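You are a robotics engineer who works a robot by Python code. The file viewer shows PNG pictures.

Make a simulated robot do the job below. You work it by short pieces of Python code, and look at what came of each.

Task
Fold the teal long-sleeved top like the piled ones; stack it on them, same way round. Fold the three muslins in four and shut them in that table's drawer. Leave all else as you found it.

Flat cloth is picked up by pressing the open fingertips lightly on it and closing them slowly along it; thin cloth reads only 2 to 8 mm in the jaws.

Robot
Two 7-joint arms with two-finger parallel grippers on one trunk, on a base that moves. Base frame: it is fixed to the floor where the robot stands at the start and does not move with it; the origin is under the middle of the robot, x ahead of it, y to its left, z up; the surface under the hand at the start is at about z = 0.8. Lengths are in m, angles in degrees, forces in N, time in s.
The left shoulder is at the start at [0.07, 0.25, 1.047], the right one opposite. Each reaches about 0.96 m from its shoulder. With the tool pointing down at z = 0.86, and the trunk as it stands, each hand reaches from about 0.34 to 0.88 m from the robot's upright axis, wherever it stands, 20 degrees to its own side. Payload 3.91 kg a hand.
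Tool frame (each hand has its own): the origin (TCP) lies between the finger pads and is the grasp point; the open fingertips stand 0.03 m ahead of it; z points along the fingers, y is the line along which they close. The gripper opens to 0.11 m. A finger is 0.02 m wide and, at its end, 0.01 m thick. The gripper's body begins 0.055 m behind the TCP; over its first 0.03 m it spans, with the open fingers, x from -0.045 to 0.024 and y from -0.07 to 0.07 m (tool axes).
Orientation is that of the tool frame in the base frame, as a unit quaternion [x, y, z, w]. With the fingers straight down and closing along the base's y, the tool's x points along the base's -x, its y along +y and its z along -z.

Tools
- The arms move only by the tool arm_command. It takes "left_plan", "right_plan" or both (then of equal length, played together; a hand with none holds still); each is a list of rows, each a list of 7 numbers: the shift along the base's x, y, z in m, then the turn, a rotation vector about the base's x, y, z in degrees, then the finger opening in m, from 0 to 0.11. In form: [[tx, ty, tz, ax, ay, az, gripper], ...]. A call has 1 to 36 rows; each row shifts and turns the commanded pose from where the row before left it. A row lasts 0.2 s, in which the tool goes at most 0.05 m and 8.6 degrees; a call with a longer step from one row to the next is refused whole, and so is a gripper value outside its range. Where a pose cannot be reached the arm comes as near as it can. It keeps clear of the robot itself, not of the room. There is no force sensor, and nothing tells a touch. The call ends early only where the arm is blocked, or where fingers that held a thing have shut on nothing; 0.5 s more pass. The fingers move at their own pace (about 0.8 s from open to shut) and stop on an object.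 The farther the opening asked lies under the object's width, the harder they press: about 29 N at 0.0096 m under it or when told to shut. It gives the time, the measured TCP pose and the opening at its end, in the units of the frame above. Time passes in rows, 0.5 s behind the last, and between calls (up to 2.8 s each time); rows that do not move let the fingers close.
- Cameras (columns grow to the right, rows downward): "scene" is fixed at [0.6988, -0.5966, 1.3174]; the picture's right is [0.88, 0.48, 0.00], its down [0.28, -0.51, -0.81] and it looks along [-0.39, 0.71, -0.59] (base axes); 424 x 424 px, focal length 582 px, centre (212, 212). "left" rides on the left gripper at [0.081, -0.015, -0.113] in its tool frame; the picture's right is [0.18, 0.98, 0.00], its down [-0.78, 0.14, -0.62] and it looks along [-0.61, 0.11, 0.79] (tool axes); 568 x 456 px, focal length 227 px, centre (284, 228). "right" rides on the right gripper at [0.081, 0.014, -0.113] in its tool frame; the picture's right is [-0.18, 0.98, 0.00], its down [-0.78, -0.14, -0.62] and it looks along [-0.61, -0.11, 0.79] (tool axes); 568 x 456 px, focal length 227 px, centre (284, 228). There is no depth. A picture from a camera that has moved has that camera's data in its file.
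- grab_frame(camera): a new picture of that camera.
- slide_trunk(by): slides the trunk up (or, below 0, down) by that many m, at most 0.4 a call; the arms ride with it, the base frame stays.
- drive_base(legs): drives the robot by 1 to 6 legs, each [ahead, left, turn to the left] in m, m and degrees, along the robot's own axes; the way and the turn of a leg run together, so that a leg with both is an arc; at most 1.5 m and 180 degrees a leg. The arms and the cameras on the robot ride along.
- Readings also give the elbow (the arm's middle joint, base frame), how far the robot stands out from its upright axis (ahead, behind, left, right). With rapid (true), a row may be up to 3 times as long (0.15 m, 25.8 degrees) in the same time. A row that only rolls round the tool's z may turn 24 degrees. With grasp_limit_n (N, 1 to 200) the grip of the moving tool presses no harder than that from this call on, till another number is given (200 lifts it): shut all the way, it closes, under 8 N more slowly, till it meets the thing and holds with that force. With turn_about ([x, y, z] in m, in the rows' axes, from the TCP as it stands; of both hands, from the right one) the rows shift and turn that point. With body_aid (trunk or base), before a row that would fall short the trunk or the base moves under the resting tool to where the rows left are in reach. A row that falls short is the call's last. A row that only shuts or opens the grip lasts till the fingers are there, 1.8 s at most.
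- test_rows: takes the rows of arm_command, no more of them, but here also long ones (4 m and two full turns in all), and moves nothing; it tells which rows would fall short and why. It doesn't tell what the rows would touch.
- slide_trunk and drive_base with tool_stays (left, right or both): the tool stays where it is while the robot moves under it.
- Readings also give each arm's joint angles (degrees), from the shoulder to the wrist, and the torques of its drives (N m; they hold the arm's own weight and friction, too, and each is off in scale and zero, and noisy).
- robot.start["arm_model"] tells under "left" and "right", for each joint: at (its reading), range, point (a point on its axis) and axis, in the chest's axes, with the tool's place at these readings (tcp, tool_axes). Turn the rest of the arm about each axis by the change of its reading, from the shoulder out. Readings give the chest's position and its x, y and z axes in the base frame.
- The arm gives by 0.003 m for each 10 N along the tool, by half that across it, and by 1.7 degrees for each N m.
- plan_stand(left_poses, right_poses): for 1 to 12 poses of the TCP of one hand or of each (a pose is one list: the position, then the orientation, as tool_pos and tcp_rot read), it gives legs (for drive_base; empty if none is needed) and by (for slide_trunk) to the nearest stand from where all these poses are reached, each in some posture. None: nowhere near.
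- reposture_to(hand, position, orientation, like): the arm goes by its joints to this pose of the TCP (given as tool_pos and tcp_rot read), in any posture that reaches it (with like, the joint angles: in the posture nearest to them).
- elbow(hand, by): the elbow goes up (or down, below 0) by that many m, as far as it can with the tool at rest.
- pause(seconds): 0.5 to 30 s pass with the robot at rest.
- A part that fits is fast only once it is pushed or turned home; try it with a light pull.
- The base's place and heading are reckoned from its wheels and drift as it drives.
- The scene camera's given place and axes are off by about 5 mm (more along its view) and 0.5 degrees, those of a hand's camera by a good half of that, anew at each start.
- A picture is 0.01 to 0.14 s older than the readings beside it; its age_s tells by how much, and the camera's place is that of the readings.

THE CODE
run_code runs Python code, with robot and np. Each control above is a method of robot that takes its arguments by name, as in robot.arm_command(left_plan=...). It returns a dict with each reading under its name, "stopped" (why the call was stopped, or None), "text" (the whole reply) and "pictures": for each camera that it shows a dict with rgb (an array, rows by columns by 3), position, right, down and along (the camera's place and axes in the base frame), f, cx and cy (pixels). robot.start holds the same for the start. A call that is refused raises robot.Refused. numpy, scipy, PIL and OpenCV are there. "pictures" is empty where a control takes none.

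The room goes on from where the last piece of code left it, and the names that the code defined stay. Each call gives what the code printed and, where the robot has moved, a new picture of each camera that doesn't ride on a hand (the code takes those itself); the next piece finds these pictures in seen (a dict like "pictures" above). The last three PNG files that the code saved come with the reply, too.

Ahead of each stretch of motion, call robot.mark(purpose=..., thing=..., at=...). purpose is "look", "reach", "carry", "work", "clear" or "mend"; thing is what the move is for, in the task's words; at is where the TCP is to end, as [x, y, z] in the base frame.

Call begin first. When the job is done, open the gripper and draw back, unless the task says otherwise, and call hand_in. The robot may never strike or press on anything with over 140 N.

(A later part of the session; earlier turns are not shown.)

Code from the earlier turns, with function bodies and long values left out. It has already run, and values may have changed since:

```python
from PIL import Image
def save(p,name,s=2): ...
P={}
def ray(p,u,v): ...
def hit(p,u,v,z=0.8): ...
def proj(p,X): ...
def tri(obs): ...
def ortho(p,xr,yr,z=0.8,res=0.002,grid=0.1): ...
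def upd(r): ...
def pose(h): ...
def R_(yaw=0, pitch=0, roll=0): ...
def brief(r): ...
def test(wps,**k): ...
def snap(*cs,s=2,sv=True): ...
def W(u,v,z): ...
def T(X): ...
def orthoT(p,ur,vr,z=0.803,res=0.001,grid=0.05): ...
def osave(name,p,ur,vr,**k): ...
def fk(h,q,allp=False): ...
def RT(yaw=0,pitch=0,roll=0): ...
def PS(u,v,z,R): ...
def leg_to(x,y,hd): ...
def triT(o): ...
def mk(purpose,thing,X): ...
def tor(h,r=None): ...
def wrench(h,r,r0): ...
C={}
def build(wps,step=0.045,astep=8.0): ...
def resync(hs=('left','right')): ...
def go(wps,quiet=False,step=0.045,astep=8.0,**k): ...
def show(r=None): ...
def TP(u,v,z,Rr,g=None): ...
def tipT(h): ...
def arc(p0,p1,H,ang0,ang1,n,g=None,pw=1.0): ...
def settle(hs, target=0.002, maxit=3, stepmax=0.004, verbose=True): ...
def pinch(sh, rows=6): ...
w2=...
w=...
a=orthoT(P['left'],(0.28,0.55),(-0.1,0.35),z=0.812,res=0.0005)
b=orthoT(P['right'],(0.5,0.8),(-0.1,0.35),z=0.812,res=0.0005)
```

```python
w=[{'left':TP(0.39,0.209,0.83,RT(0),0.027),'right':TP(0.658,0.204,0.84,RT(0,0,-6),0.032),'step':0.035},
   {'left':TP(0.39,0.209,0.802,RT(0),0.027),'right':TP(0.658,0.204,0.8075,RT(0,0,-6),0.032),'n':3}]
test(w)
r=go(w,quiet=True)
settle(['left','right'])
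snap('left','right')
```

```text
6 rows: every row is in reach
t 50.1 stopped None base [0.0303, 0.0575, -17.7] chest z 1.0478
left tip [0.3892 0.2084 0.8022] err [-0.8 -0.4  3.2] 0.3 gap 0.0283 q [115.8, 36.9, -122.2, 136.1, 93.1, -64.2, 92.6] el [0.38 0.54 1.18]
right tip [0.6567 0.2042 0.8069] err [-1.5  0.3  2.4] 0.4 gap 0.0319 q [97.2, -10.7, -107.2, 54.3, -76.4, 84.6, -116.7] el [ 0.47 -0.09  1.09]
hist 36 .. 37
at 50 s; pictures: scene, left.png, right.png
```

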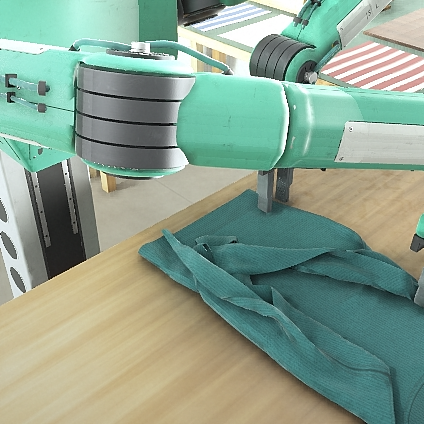

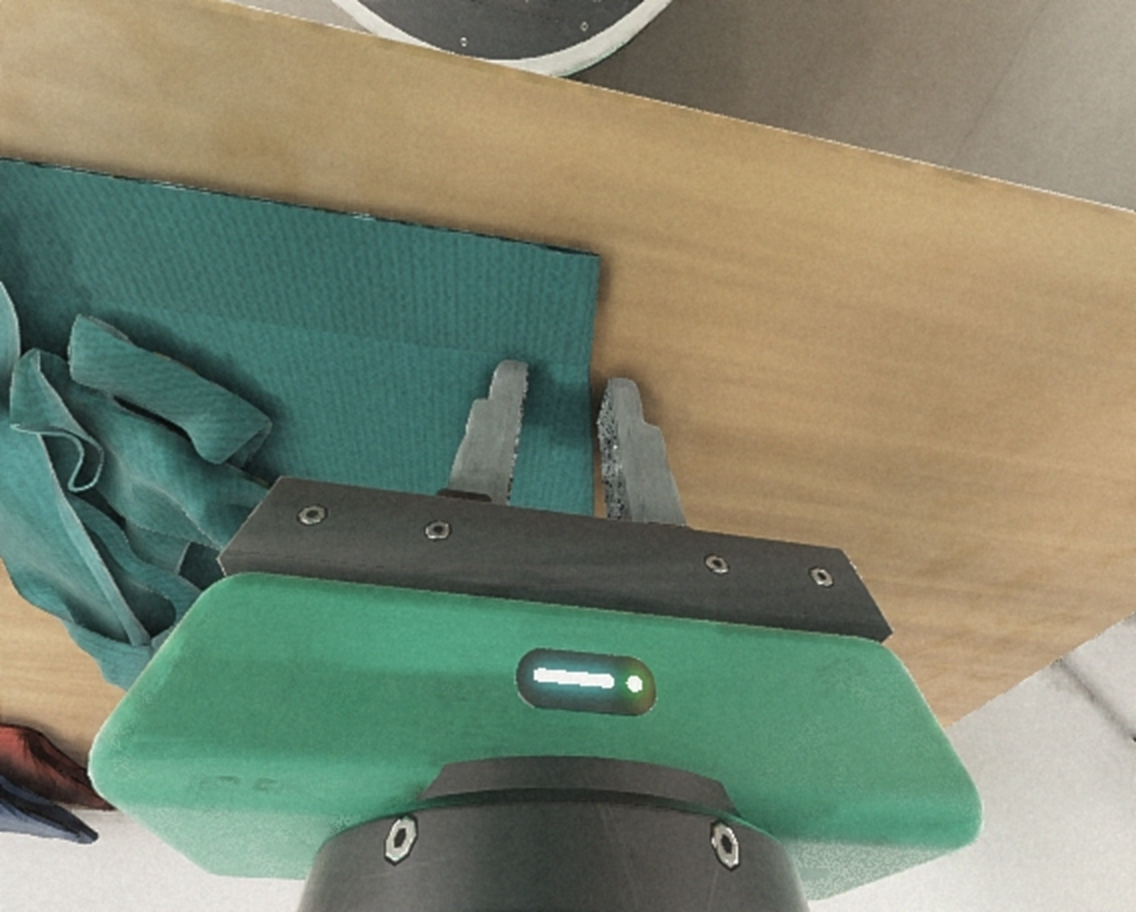

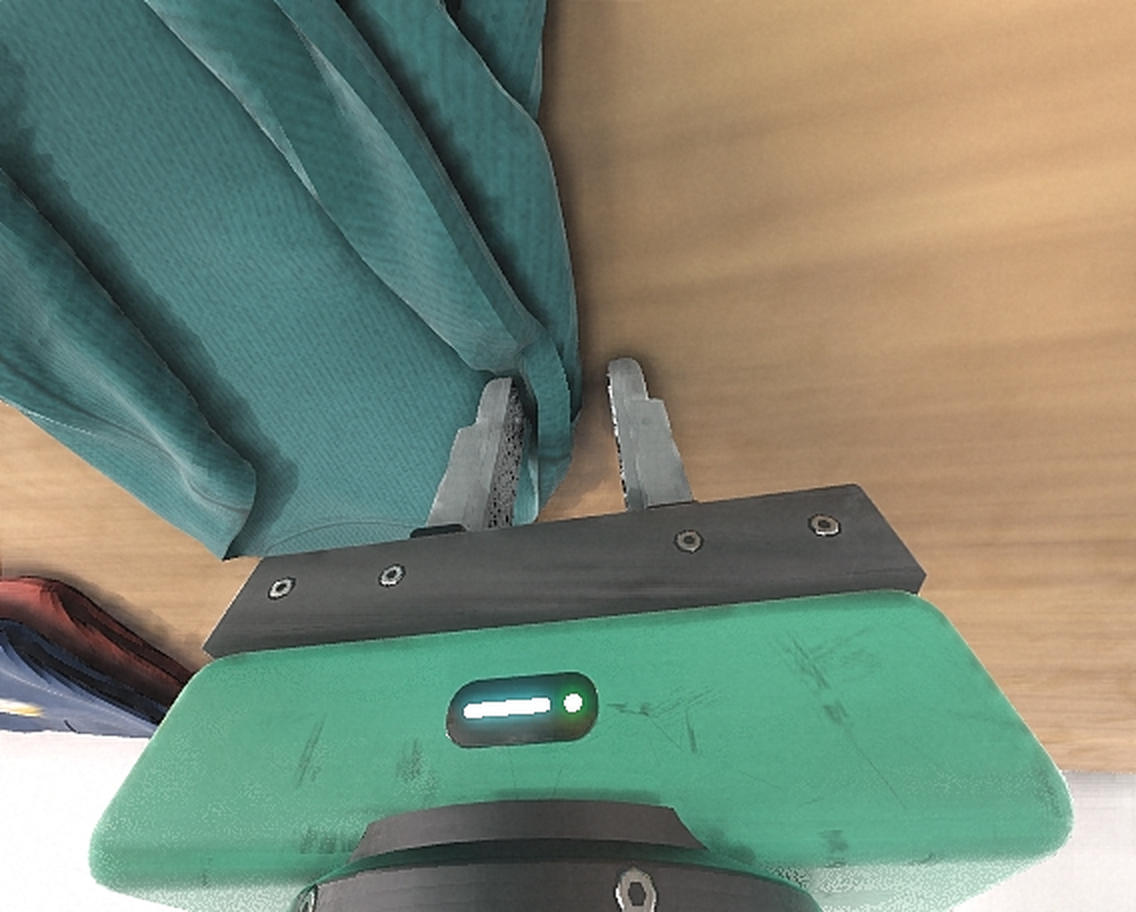

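```python
mk('work','left side of the teal top',W(0.385,0.13,0.845))
r=pinch({'left':(0,-0.010,0.001),'right':(0,-0.010,0)},rows=6)
if min(r['left_finger_gap'],r['right_finger_gap'])>0.002:
    aL=arc(tipT('left'),[0.384,0.132,0.816],0.032,(0,0,0),(0,0,36),12)
    aR=arc(tipT('right'),[0.665,0.133,0.822],0.032,(0,0,-6),(0,0,36),12)
    w=[{'left':x,'right':y} for x,y in zip(aL,aR)]
    test(w)
    r=go(w[:8])
snap('left','right','scene')
```

```text
t 51.9 stopped None base [0.0302, 0.0575, -17.7] chest z 1.0475
left tip [0.3901 0.1995 0.8025] err [0.1 0.7 2.5] 0.5 gap 0.004 q [115.3, 35.3, -121.4, 135.4, 93.6, -64.1, 93.4] el [0.39 0.54 1.18]
right tip [0.6566 0.1953 0.8074] err [-1.4  1.5  2.9] 0.3 gap 0.0065 q [97.4, -9.4, -107.2, 55.8, -76.4, 84.5, -116.6] el [ 0.47 -0.1   1.09]
12 rows: every row is in reach
t 54.3 stopped None base [0.0302, 0.0575, -17.7] chest z 1.0462
left tip [0.3852 0.1483 0.8399] err [-0.2 -0.3  0.3] 0.4 gap 0.004 q [120.0, 10.3, -117.1, 124.2, 110.5, -80.9, 100.3] el [0.43 0.37 1.24]
right tip [0.6624 0.1476 0.8443] err [-0.7 -0.4 -1. ] 0.6 gap 0.0036 q [95.6, 13.2, -97.8, 76.7, -72.9, 65.8, -119.5] el [ 0.47 -0.25  1.08]
hist 38 .. 40
at 55 s; pictures: scene, left.png, right.png, scene.png
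```

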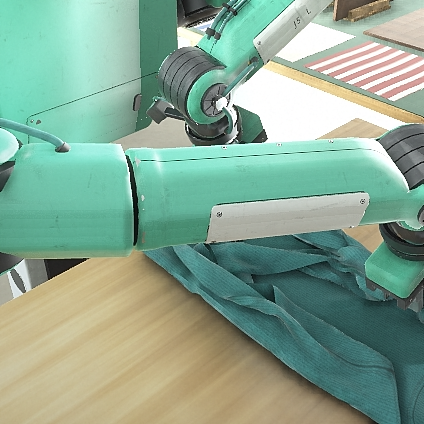

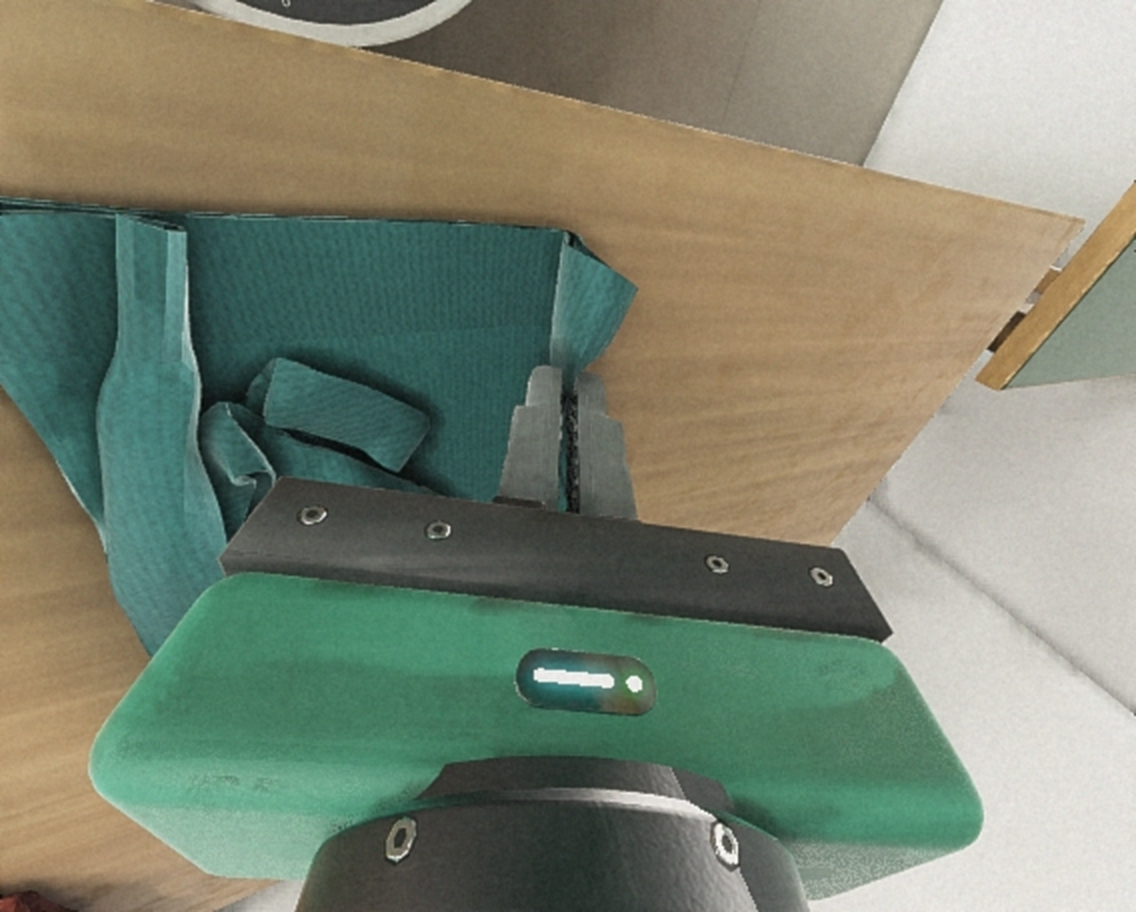

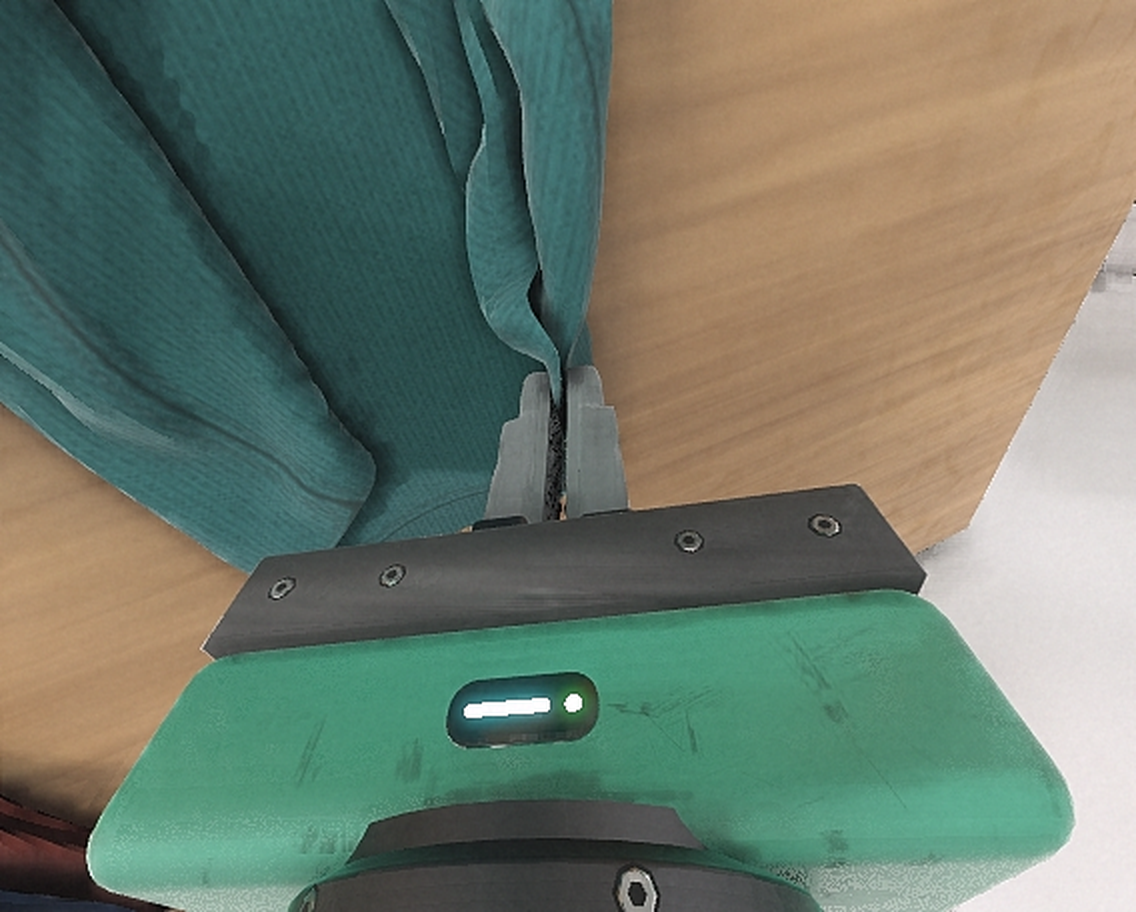

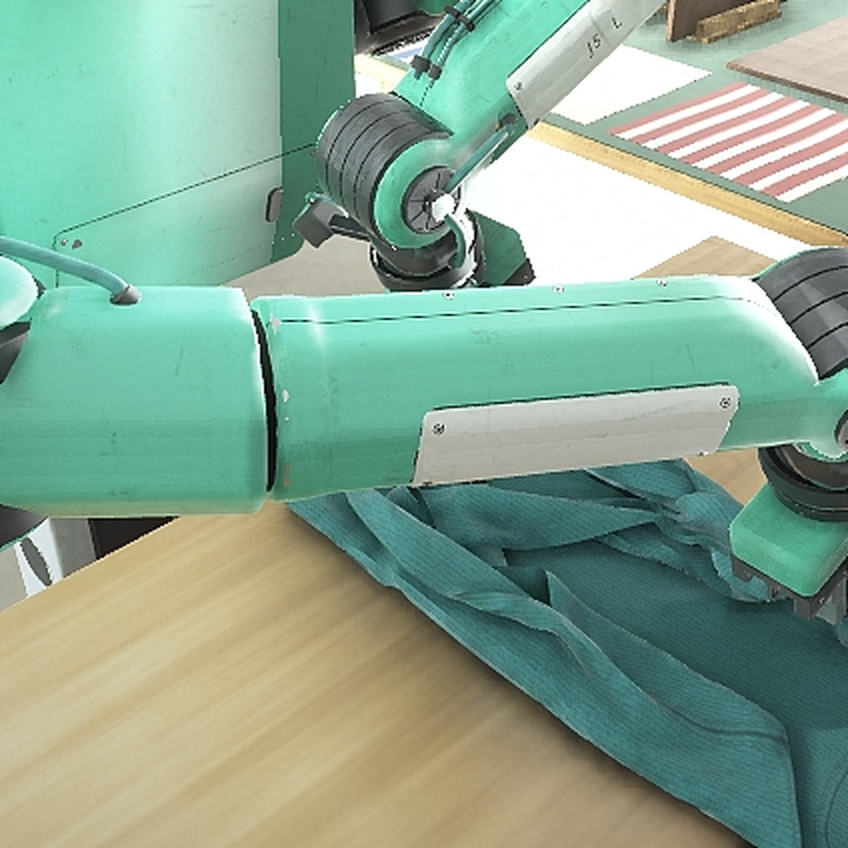

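```python
w2=[{'left':TP(0.385,0.139,0.833,RT(0,0,29)),'right':TP(0.663,0.139,0.838,RT(0,0,28))},
    {'left':TP(0.384,0.131,0.825,RT(0,0,34)),'right':TP(0.664,0.131,0.83,RT(0,0,34))},
    {'left':TP(0.383,0.126,0.815,RT(0,0,40)),'right':TP(0.665,0.126,0.820,RT(0,0,40)),'n':2}]
test(w2)
r=go(w2)
snap('left','right'); 
a=orthoT(P['left'],(0.28,0.55),(-0.1,0.35),z=0.812,res=0.0005); b=orthoT(P['right'],(0.5,0.8),(-0.1,0.35),z=0.812,res=0.0005)
Image.fromarray(np.vstack([b,a])).save('b.png')
```

```text
4 rows: every row is in reach
t 56.4 stopped None base [0.0302, 0.0575, -17.7] chest z 1.0468
left tip [0.3826 0.1248 0.8152] err [-0.3 -1.1  0.3] 0.5 gap 0.0038 q [116.8, -4.6, -121.1, 114.5, 115.2, -89.2, 102.4] el [0.44 0.27 1.22]
right tip [0.6644 0.125  0.8195] err [-0.7 -0.9 -0.4] 0.6 gap 0.0036 q [85.5, 23.5, -91.4, 82.7, -70.5, 52.9, -128.4] el [ 0.46 -0.32  1.02]
hist 41 .. 42
at 56 s; pictures: scene, left.png, right.png, b.png
```

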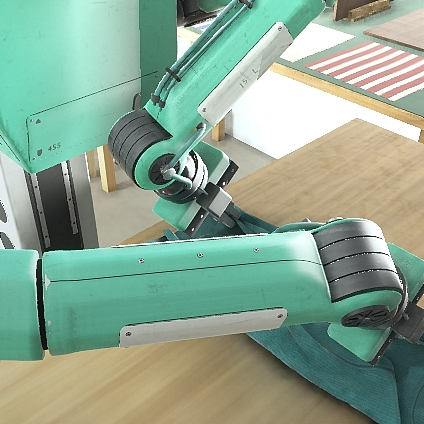

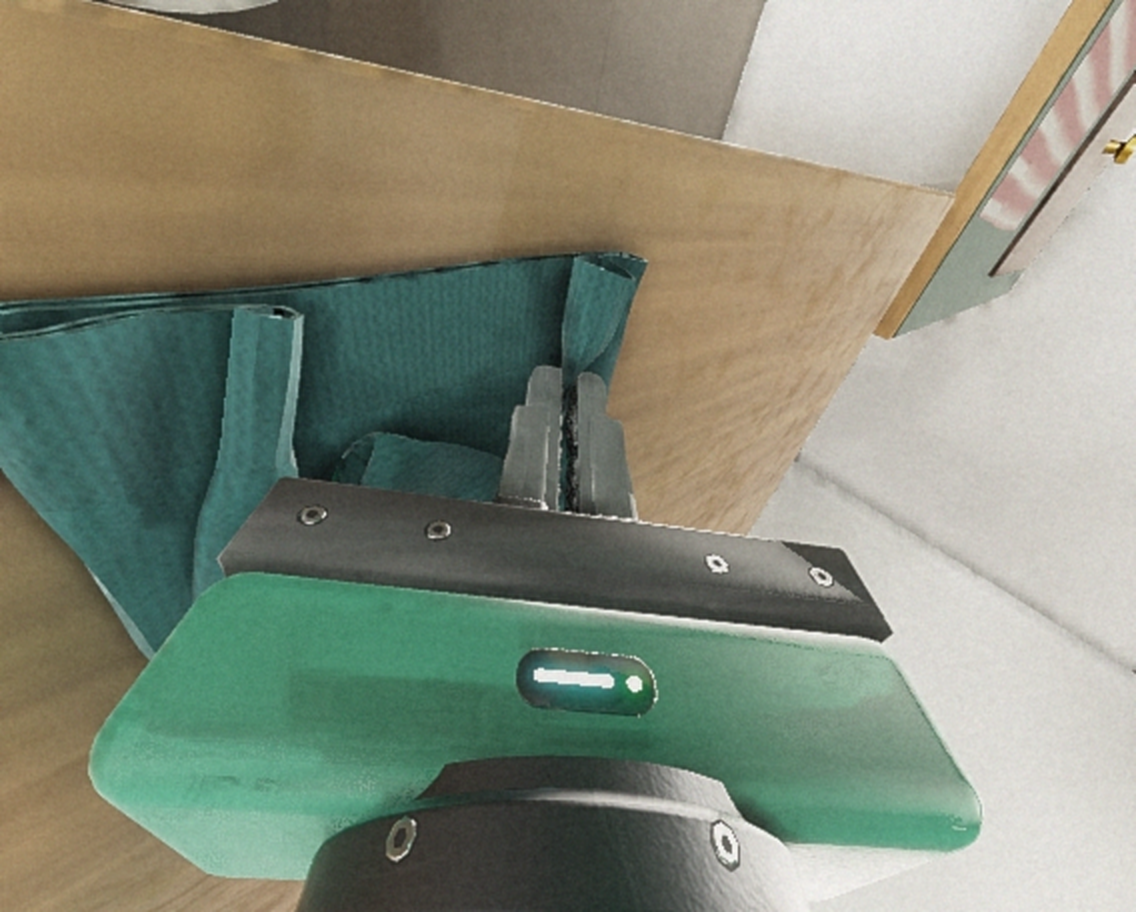

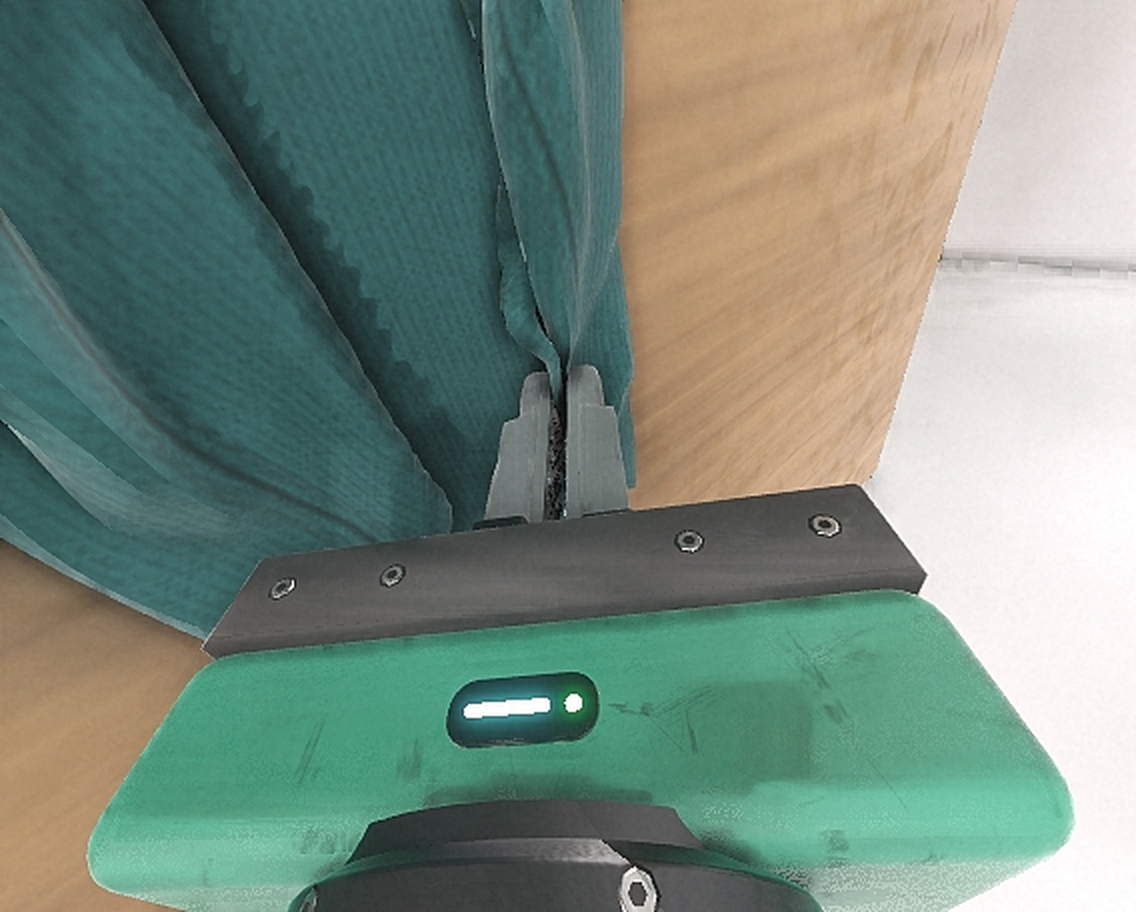

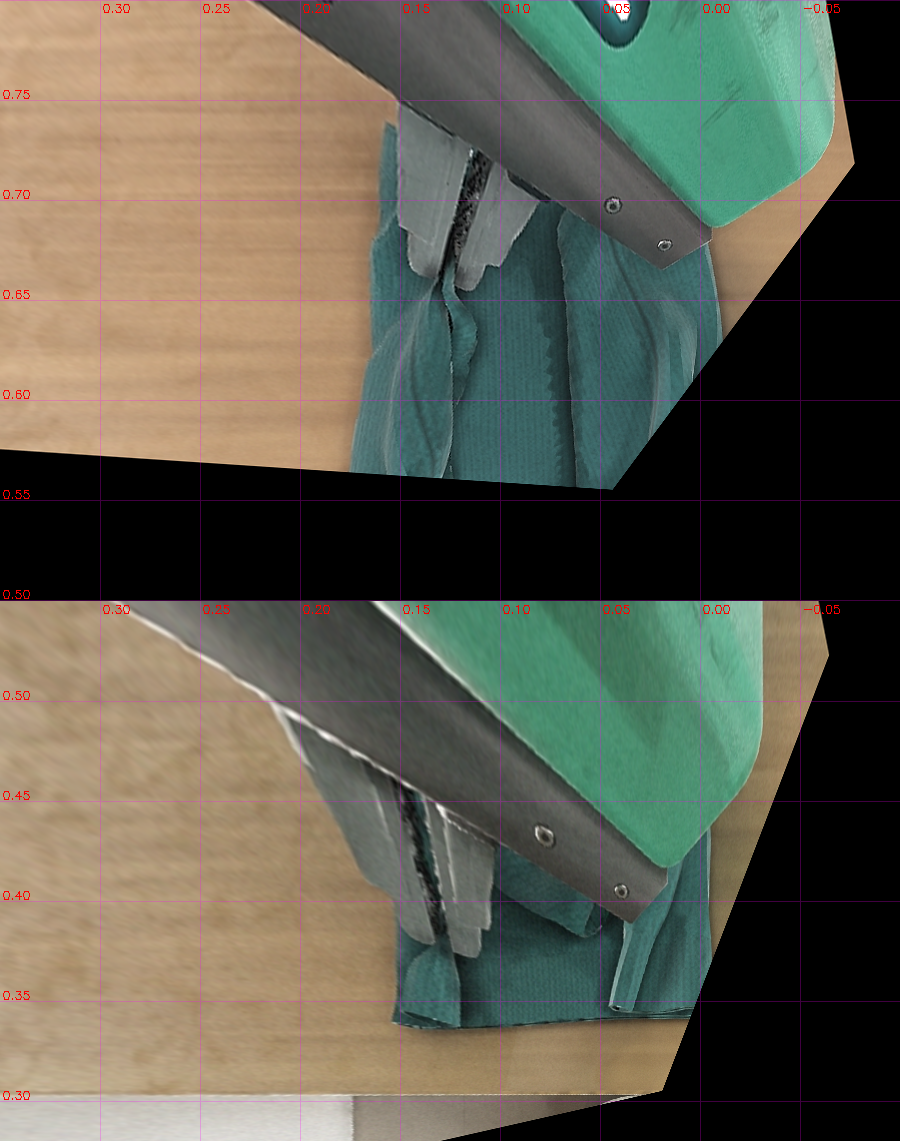

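```python
w=[{'left':TP(0.383,0.124,0.821,RT(0,0,40),0.022),'right':TP(0.665,0.124,0.826,RT(0,0,40),0.022),'n':3},
   {'left':TP(0.385,0.10,0.865,RT(0,0,30),0.028),'right':TP(0.665,0.10,0.872,RT(0,0,28),0.03),'step':0.025},
   {'left':TP(0.46,0.20,1.02,RT(-25,8,0),0.036),'right':TP(0.66,-0.03,0.97,RT(40,8,0),0.036)}]
test(w)
mk('clear','teal top',w[-1]['left'][0])
r=go(w)
snap('left','right','scene')
a=orthoT(P['left'],(0.28,0.8),(-0.1,0.3),z=0.815,res=0.0006); b=orthoT(P['right'],(0.28,0.8),(-0.1,0.3),z=0.815,res=0.0006)
Image.fromarray(np.hstack([a,b])).save('b.png')
```

```text
12 rows: every row is in reach
t 60.0 stopped None base [0.0302, 0.0575, -17.7] chest z 1.0462
left tip [0.4599 0.1999 1.0204] err [-0.1 -0.1  0.4] 0.5 gap 0.0348 q [127.1, 41.9, -99.2, 121.6, 115.0, -84.6, 52.8] el [0.33 0.57 1.23]
right tip [ 0.6598 -0.0303  0.9695] err [-0.2 -0.2 -0.5] 0.2 gap 0.0367 q [108.0, 28.5, -95.0, 87.4, -77.2, 87.0, -160.9] el [ 0.43 -0.36  1.16]
hist 43 .. 45
at 60 s; pictures: scene, right.png, scene.png, b.png
```

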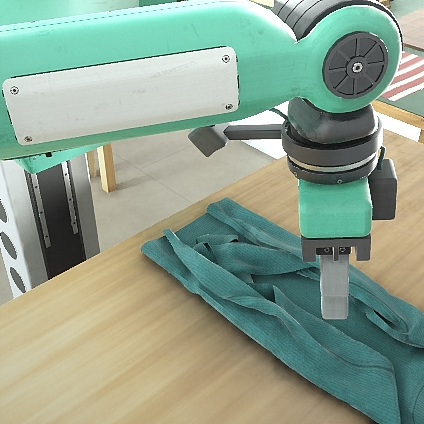

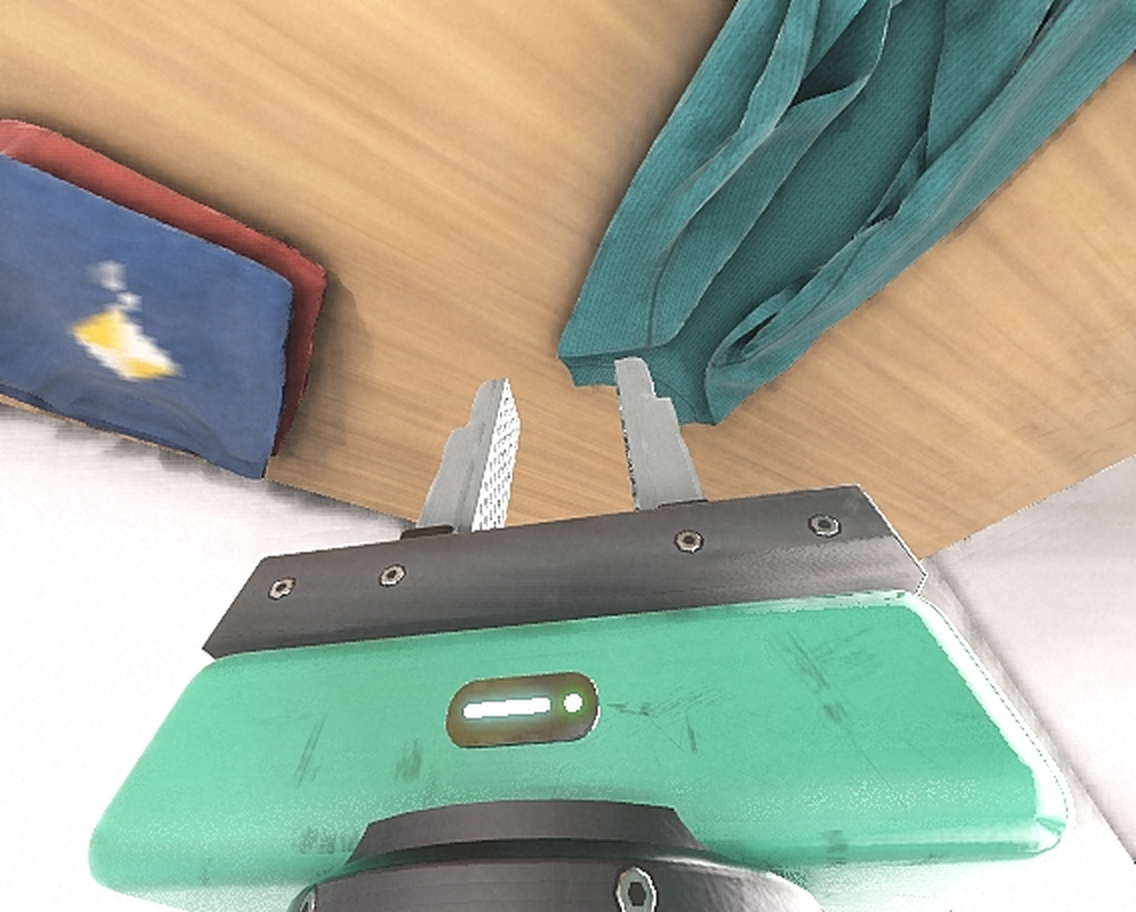

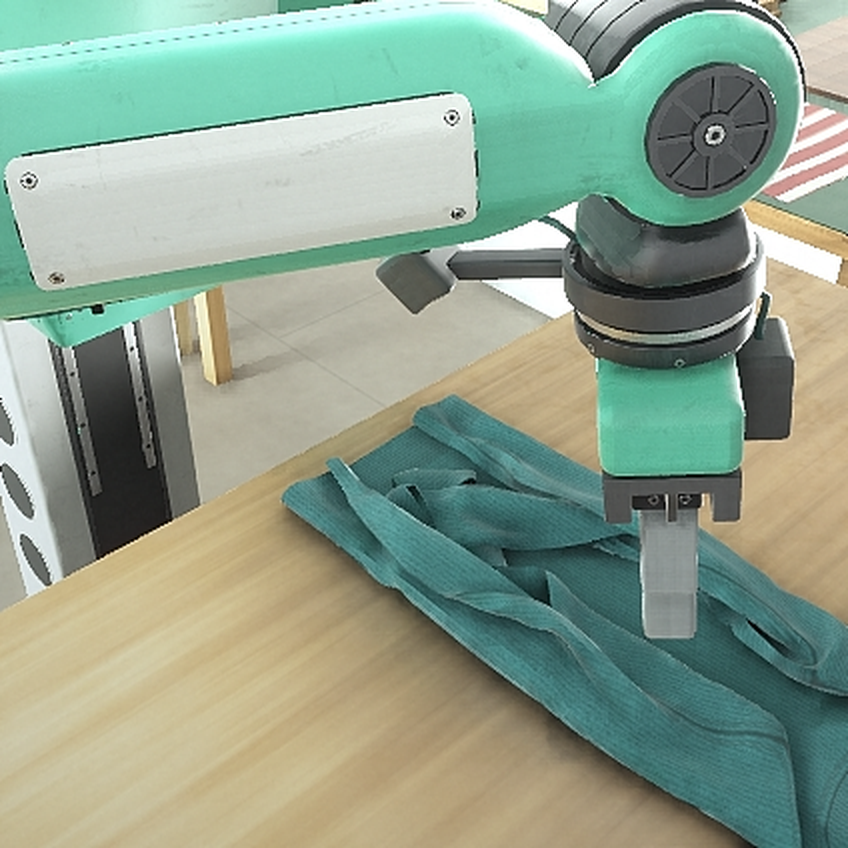

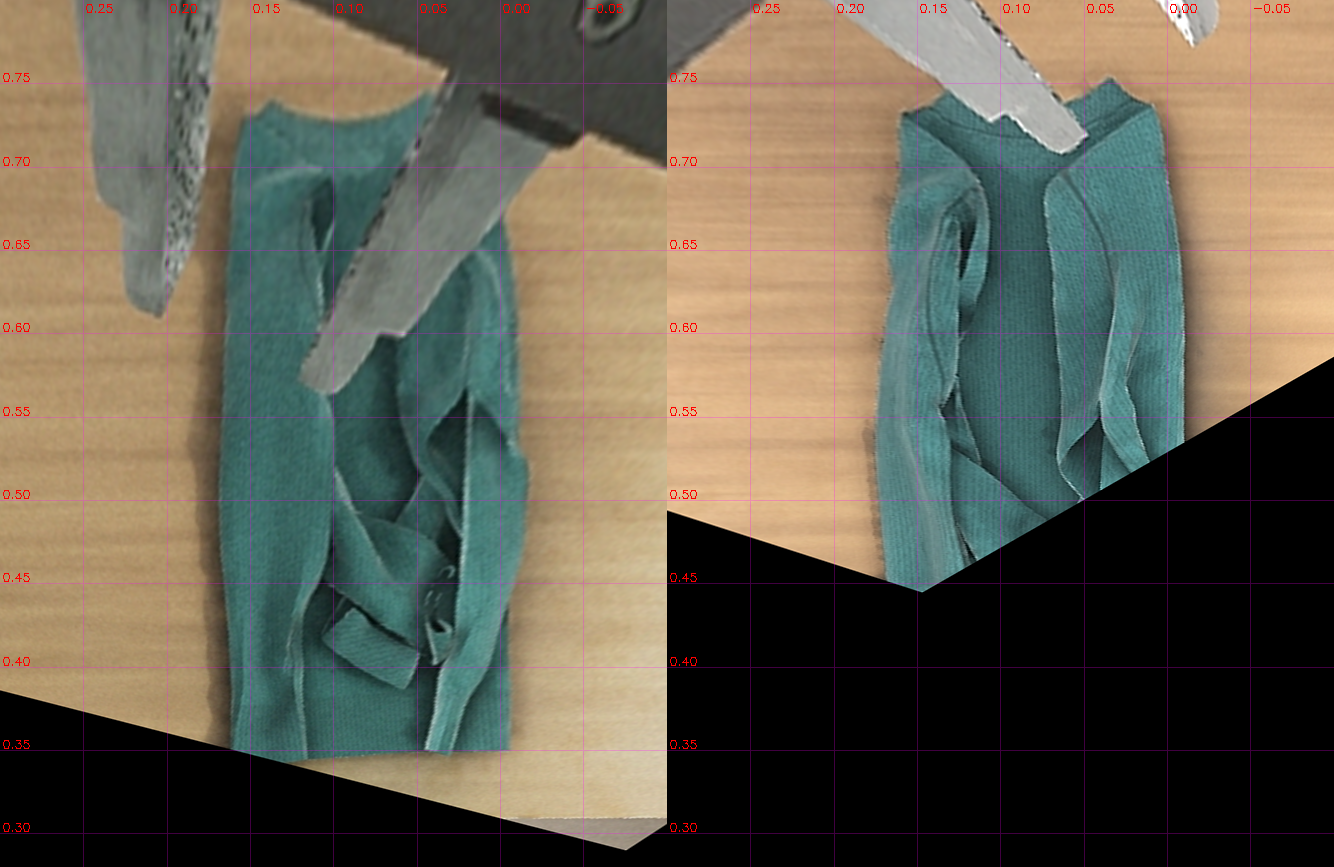

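```python
RL=lambda ro=0: RT(-90,10,ro); RR=lambda ro=0: RT(-90,-18,ro)
w=[{'left':TP(0.70,0.17,0.92,RT(-75,10,0),0.04),'right':TP(0.715,-0.01,0.92,RT(-70,-16,0),0.044)},
   {'left':TP(0.722,0.146,0.86,RL(),0.04),'right':TP(0.728,0.02,0.86,RR(),0.044)}]
test(w)
w_t=w+[{'left':TP(0.722,0.146,0.805,RL(),0.04),'right':TP(0.728,0.02,0.808,RR(),0.044)}]
aL=arc([0.706,0.146,0.805],[0.385,0.142,0.84],0.145,(-90,10,0),(-90,10,25),14)
aR=arc([0.708,0.02,0.808],[0.388,0.016,0.84],0.145,(-90,-18,0),(-90,-18,25),14)
test(w_t+[{'left':x,'right':y} for x,y in zip(aL,aR)])
```

```text
17 rows: every row is in reach
33 rows: left hand would fall short: row 32, 33 (row 32: joint 4 at its end (1 is at the shoulder); short by 0.022 m and 1.0 degrees; the last pose is in reach with the trunk moved by 0.1 m; with body_aid the robot looks for a place from which the rows are in reach)
right hand would fall short: row 32, 33 (row 32: joint 4 at its end (1 is at the shoulder); short by 0.022 m and 1.0 degrees; the last pose is in reach with the trunk moved by 0.1 m; with body_aid the robot looks for a place from which the rows are in reach)
at 60 s; pictures: scene
```

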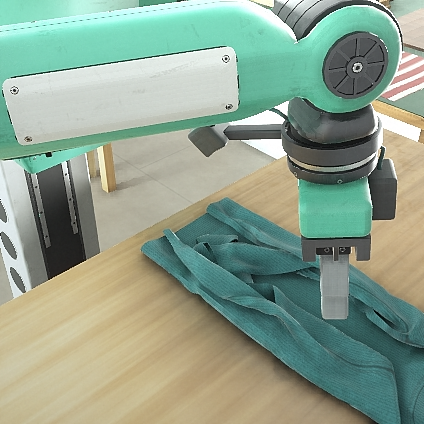

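```python
aL=arc([0.706,0.146,0.805],[0.385,0.142,0.84],0.145,(-90,10,0),(-90,10,15),14)
aR=arc([0.708,0.02,0.808],[0.388,0.016,0.84],0.145,(-90,-18,0),(-90,-18,15),14)
t=test(w_t+[{'left':x,'right':y} for x,y in zip(aL,aR)])
if 'every row' in t['text']:
    mk('reach','shoulders of the teal top',w[-1]['left'][0])
    r=go(w)
    snap('left','right')
    a=orthoT(P['left'],(0.6,0.8),(-0.05,0.22),z=0.812,res=0.0004); b=orthoT(P['right'],(0.6,0.8),(-0.05,0.22),z=0.812,res=0.0004)
    Image.fromarray(np.hstack([a,b])).save('b.png')
```

```text
33 rows: every row is in reach
t 64.0 stopped None base [0.0302, 0.0575, -17.7] chest z 1.0466
left tip [0.7218 0.1444 0.8598] err [-0.2 -1.7 -0.1] 0.4 gap 0.0407 q [97.6, 21.1, -98.1, 70.2, 105.0, -80.0, -42.5] el [0.46 0.44 1.09]
right tip [0.7271 0.0194 0.8598] err [-0.9 -0.5 -0.2] 0.4 gap 0.0428 q [101.0, 20.5, -105.7, 69.5, -63.3, 69.9, -45.8] el [ 0.46 -0.3   1.11]
hist 46 .. 47
at 64 s; pictures: scene, left.png, right.png, b.png
```

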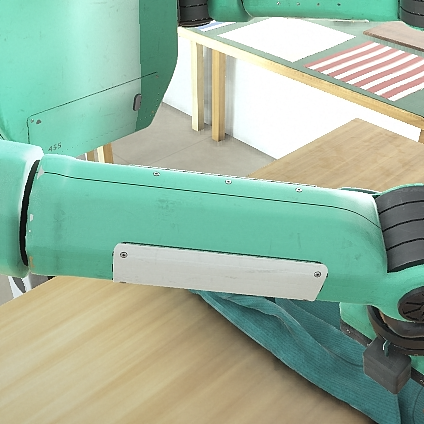

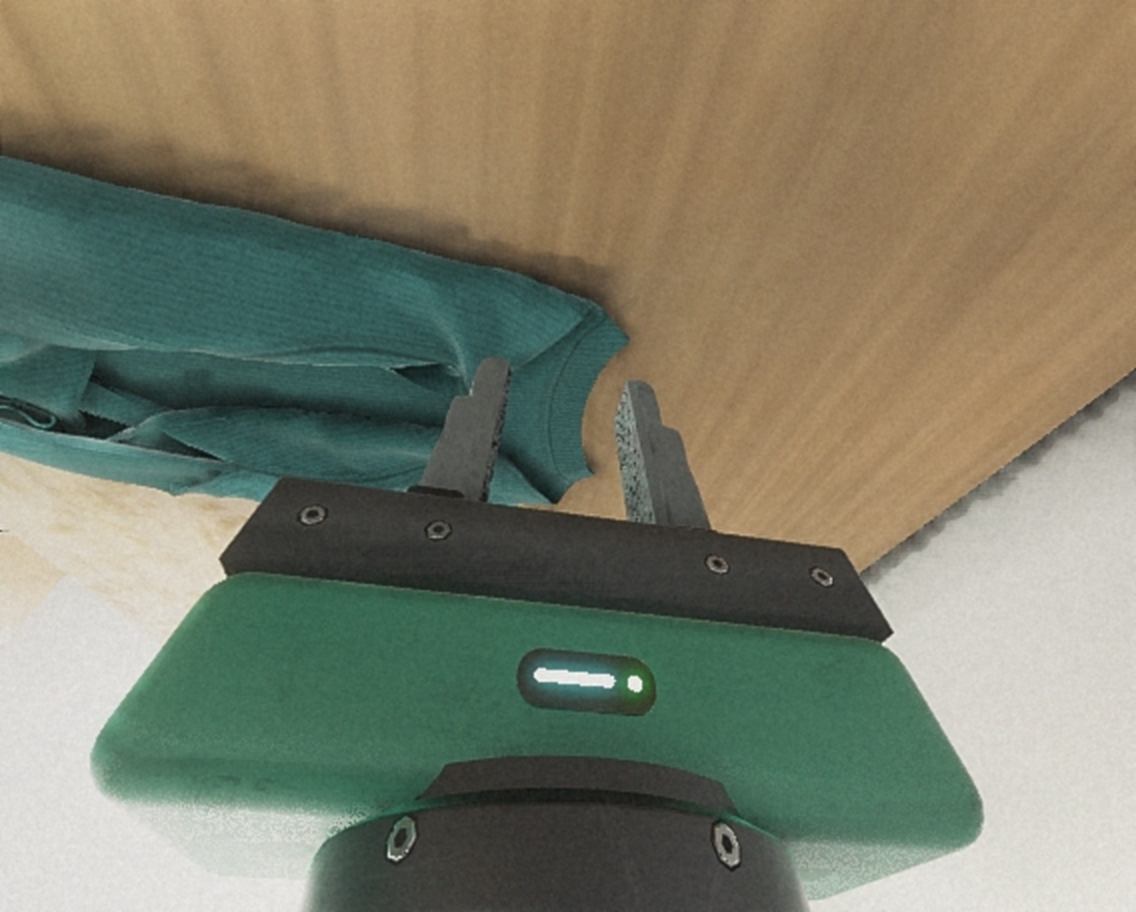

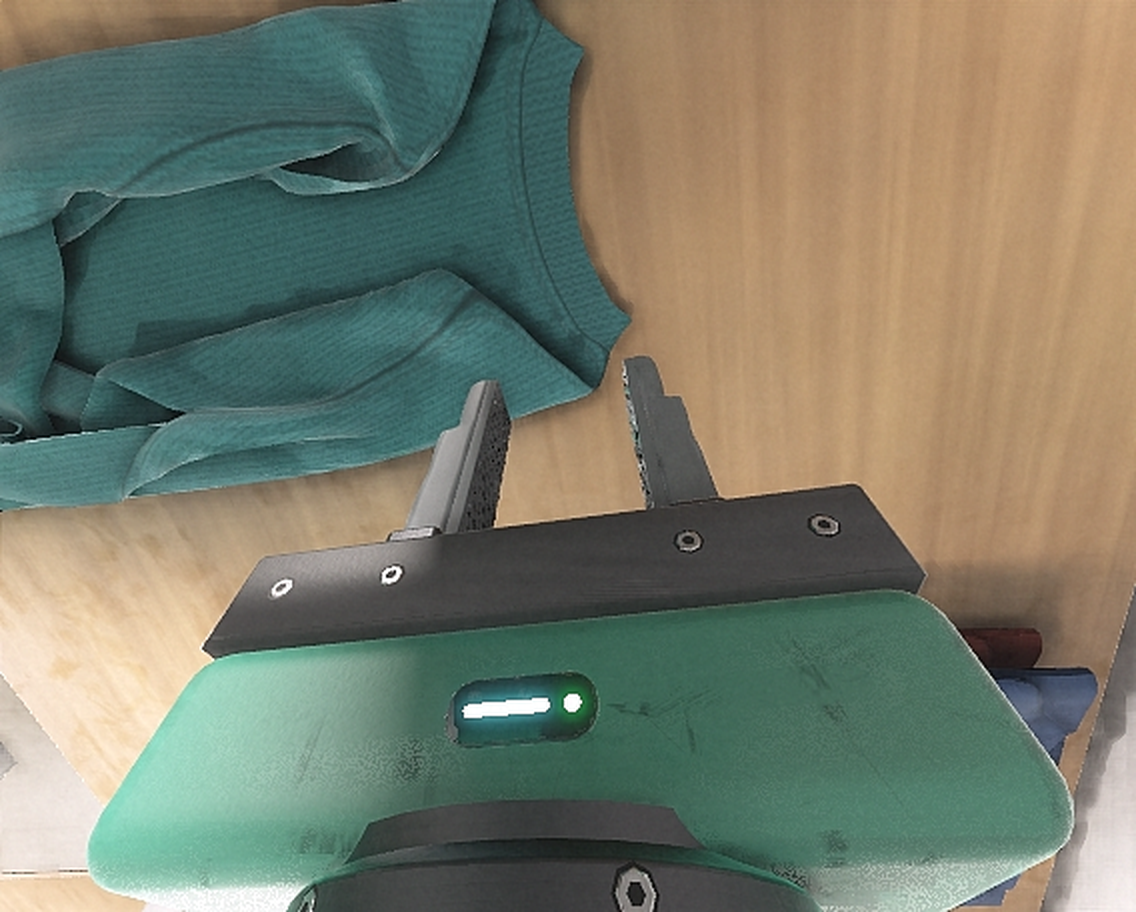

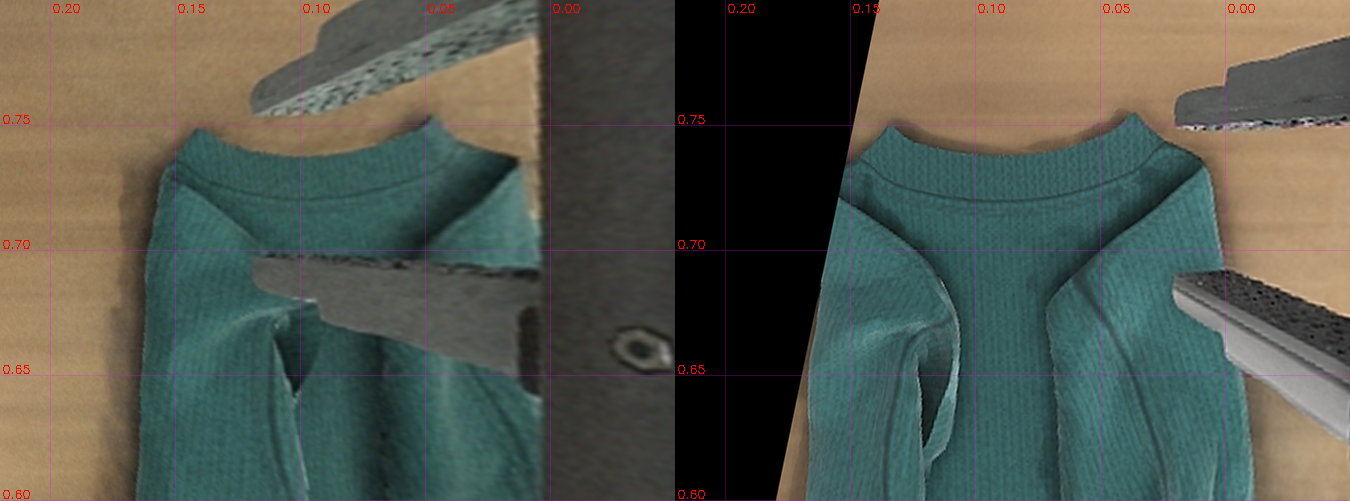

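```python
w=[{'left':TP(0.727,0.146,0.825,RL(),0.045),'right':TP(0.730,0.025,0.827,RR(),0.047),'step':0.025},
   {'left':TP(0.727,0.146,0.805,RL(),0.045),'right':TP(0.730,0.025,0.808,RR(),0.047),'n':2}]
r=go(w,quiet=True)
settle(['left','right'])
mk('work','shoulders of the teal top',C['left'][0])
r=pinch({'left':(-0.018,0,0),'right':(-0.019,0,0)},rows=7)
snap('left','right')
```

```text
t 65.2 stopped None base [0.0302, 0.0575, -17.7] chest z 1.0473
left tip [0.727  0.1444 0.8066] err [ 0.1 -1.7  1.7] 0.4 gap 0.0446 q [94.1, 20.3, -100.8, 68.6, 103.9, -75.5, -43.8] el [0.46 0.44 1.07]
right tip [0.7293 0.0247 0.8112] err [-0.6 -0.3  3.2] 0.5 gap 0.0464 q [97.5, 19.3, -107.7, 68.3, -64.1, 65.9, -46.8] el [ 0.46 -0.3   1.09]
t 67.0 stopped None base [0.0303, 0.0575, -17.7] chest z 1.047
left tip [0.71   0.1442 0.8065] err [ 0.9 -1.6  1.5] 0.6 gap 0.0036 q [94.2, 22.5, -100.6, 73.6, 103.0, -74.5, -41.0] el [0.45 0.45 1.07]
right tip [0.7113 0.0247 0.8114] err [ 0.3 -0.5  3.4] 0.4 gap 0.008 q [98.3, 21.3, -108.1, 73.4, -65.2, 64.2, -44.0] el [ 0.46 -0.31  1.1 ]
hist 48 .. 49
at 68 s; pictures: scene, left.png, right.png
```

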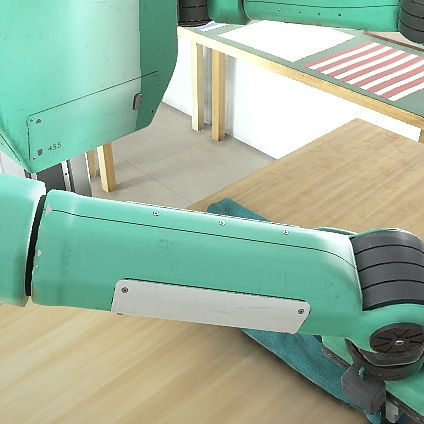

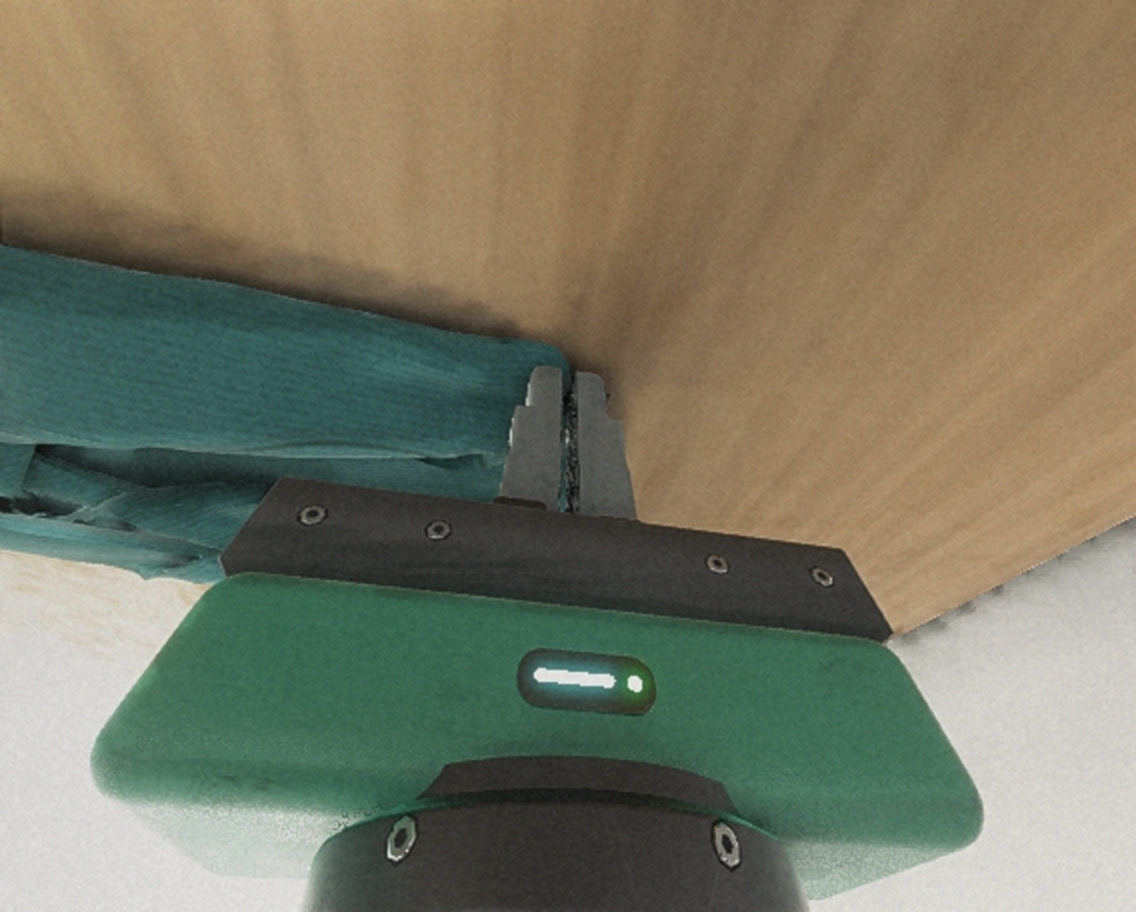

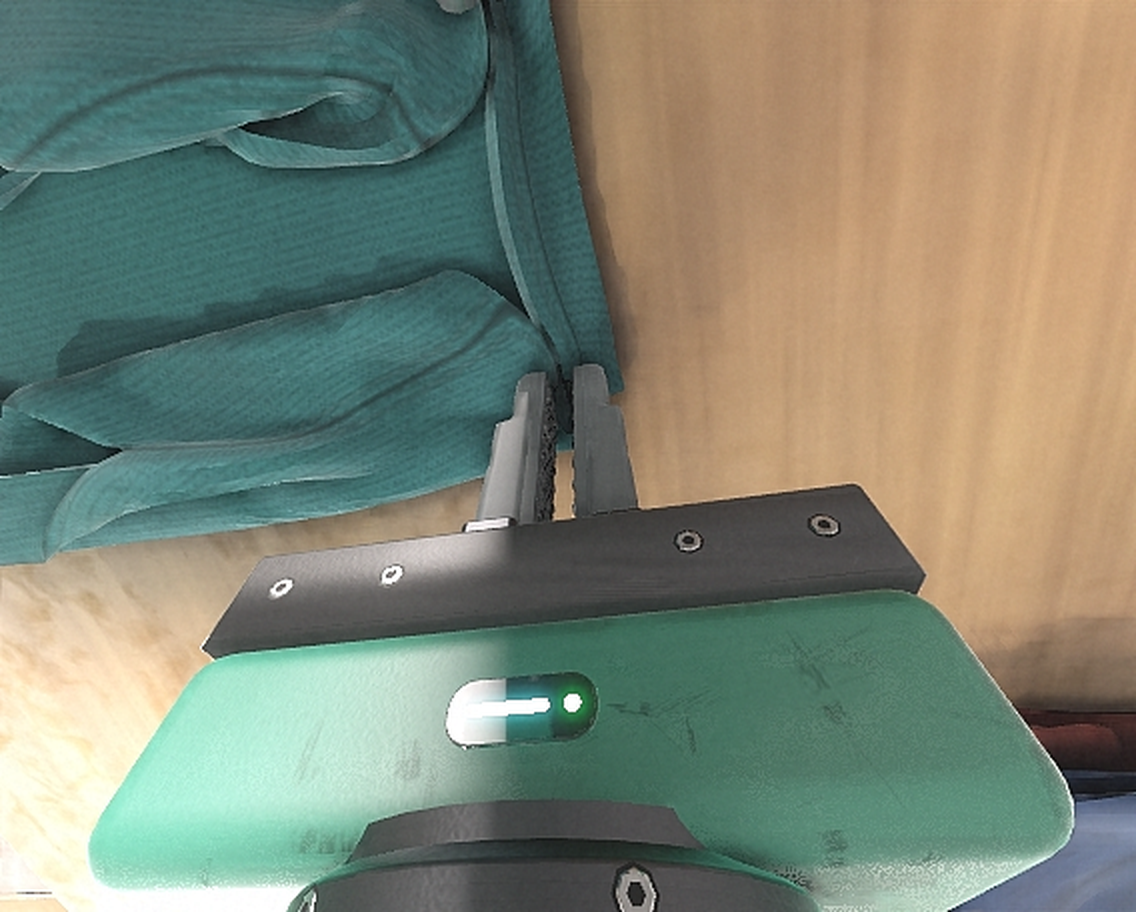

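```python
aL=arc(tipT('left'),[0.385,0.142,0.84],0.15,(-90,10,0),(-90,10,15),20)
aR=arc(tipT('right'),[0.388,0.019,0.84],0.15,(-90,-18,0),(-90,-18,15),20)
w=[{'left':x,'right':y} for x,y in zip(aL,aR)]
test(w)
mk('work','teal top (half fold)',aL[-1][0])
r=go(w[:14])
snap('left','right','scene')
```

```text
20 rows: every row is in reach
t 70.8 stopped None base [0.0302, 0.0575, -17.7] chest z 1.0464
left tip [0.4519 0.1419 0.9537] err [ 0.4 -0.9 -0.4] 0.5 gap 0.0034 q [114.9, 38.2, -95.0, 127.4, 102.0, -76.1, -2.2] el [0.37 0.55 1.18]
right tip [0.4541 0.0187 0.9548] err [-0.1 -1.6  0.1] 0.8 gap 0.003 q [124.0, 37.3, -106.2, 127.4, -74.1, 59.9, -4.2] el [ 0.36 -0.41  1.23]
hist 50 .. 52
at 72 s; pictures: scene, left.png, right.png, scene.png
```

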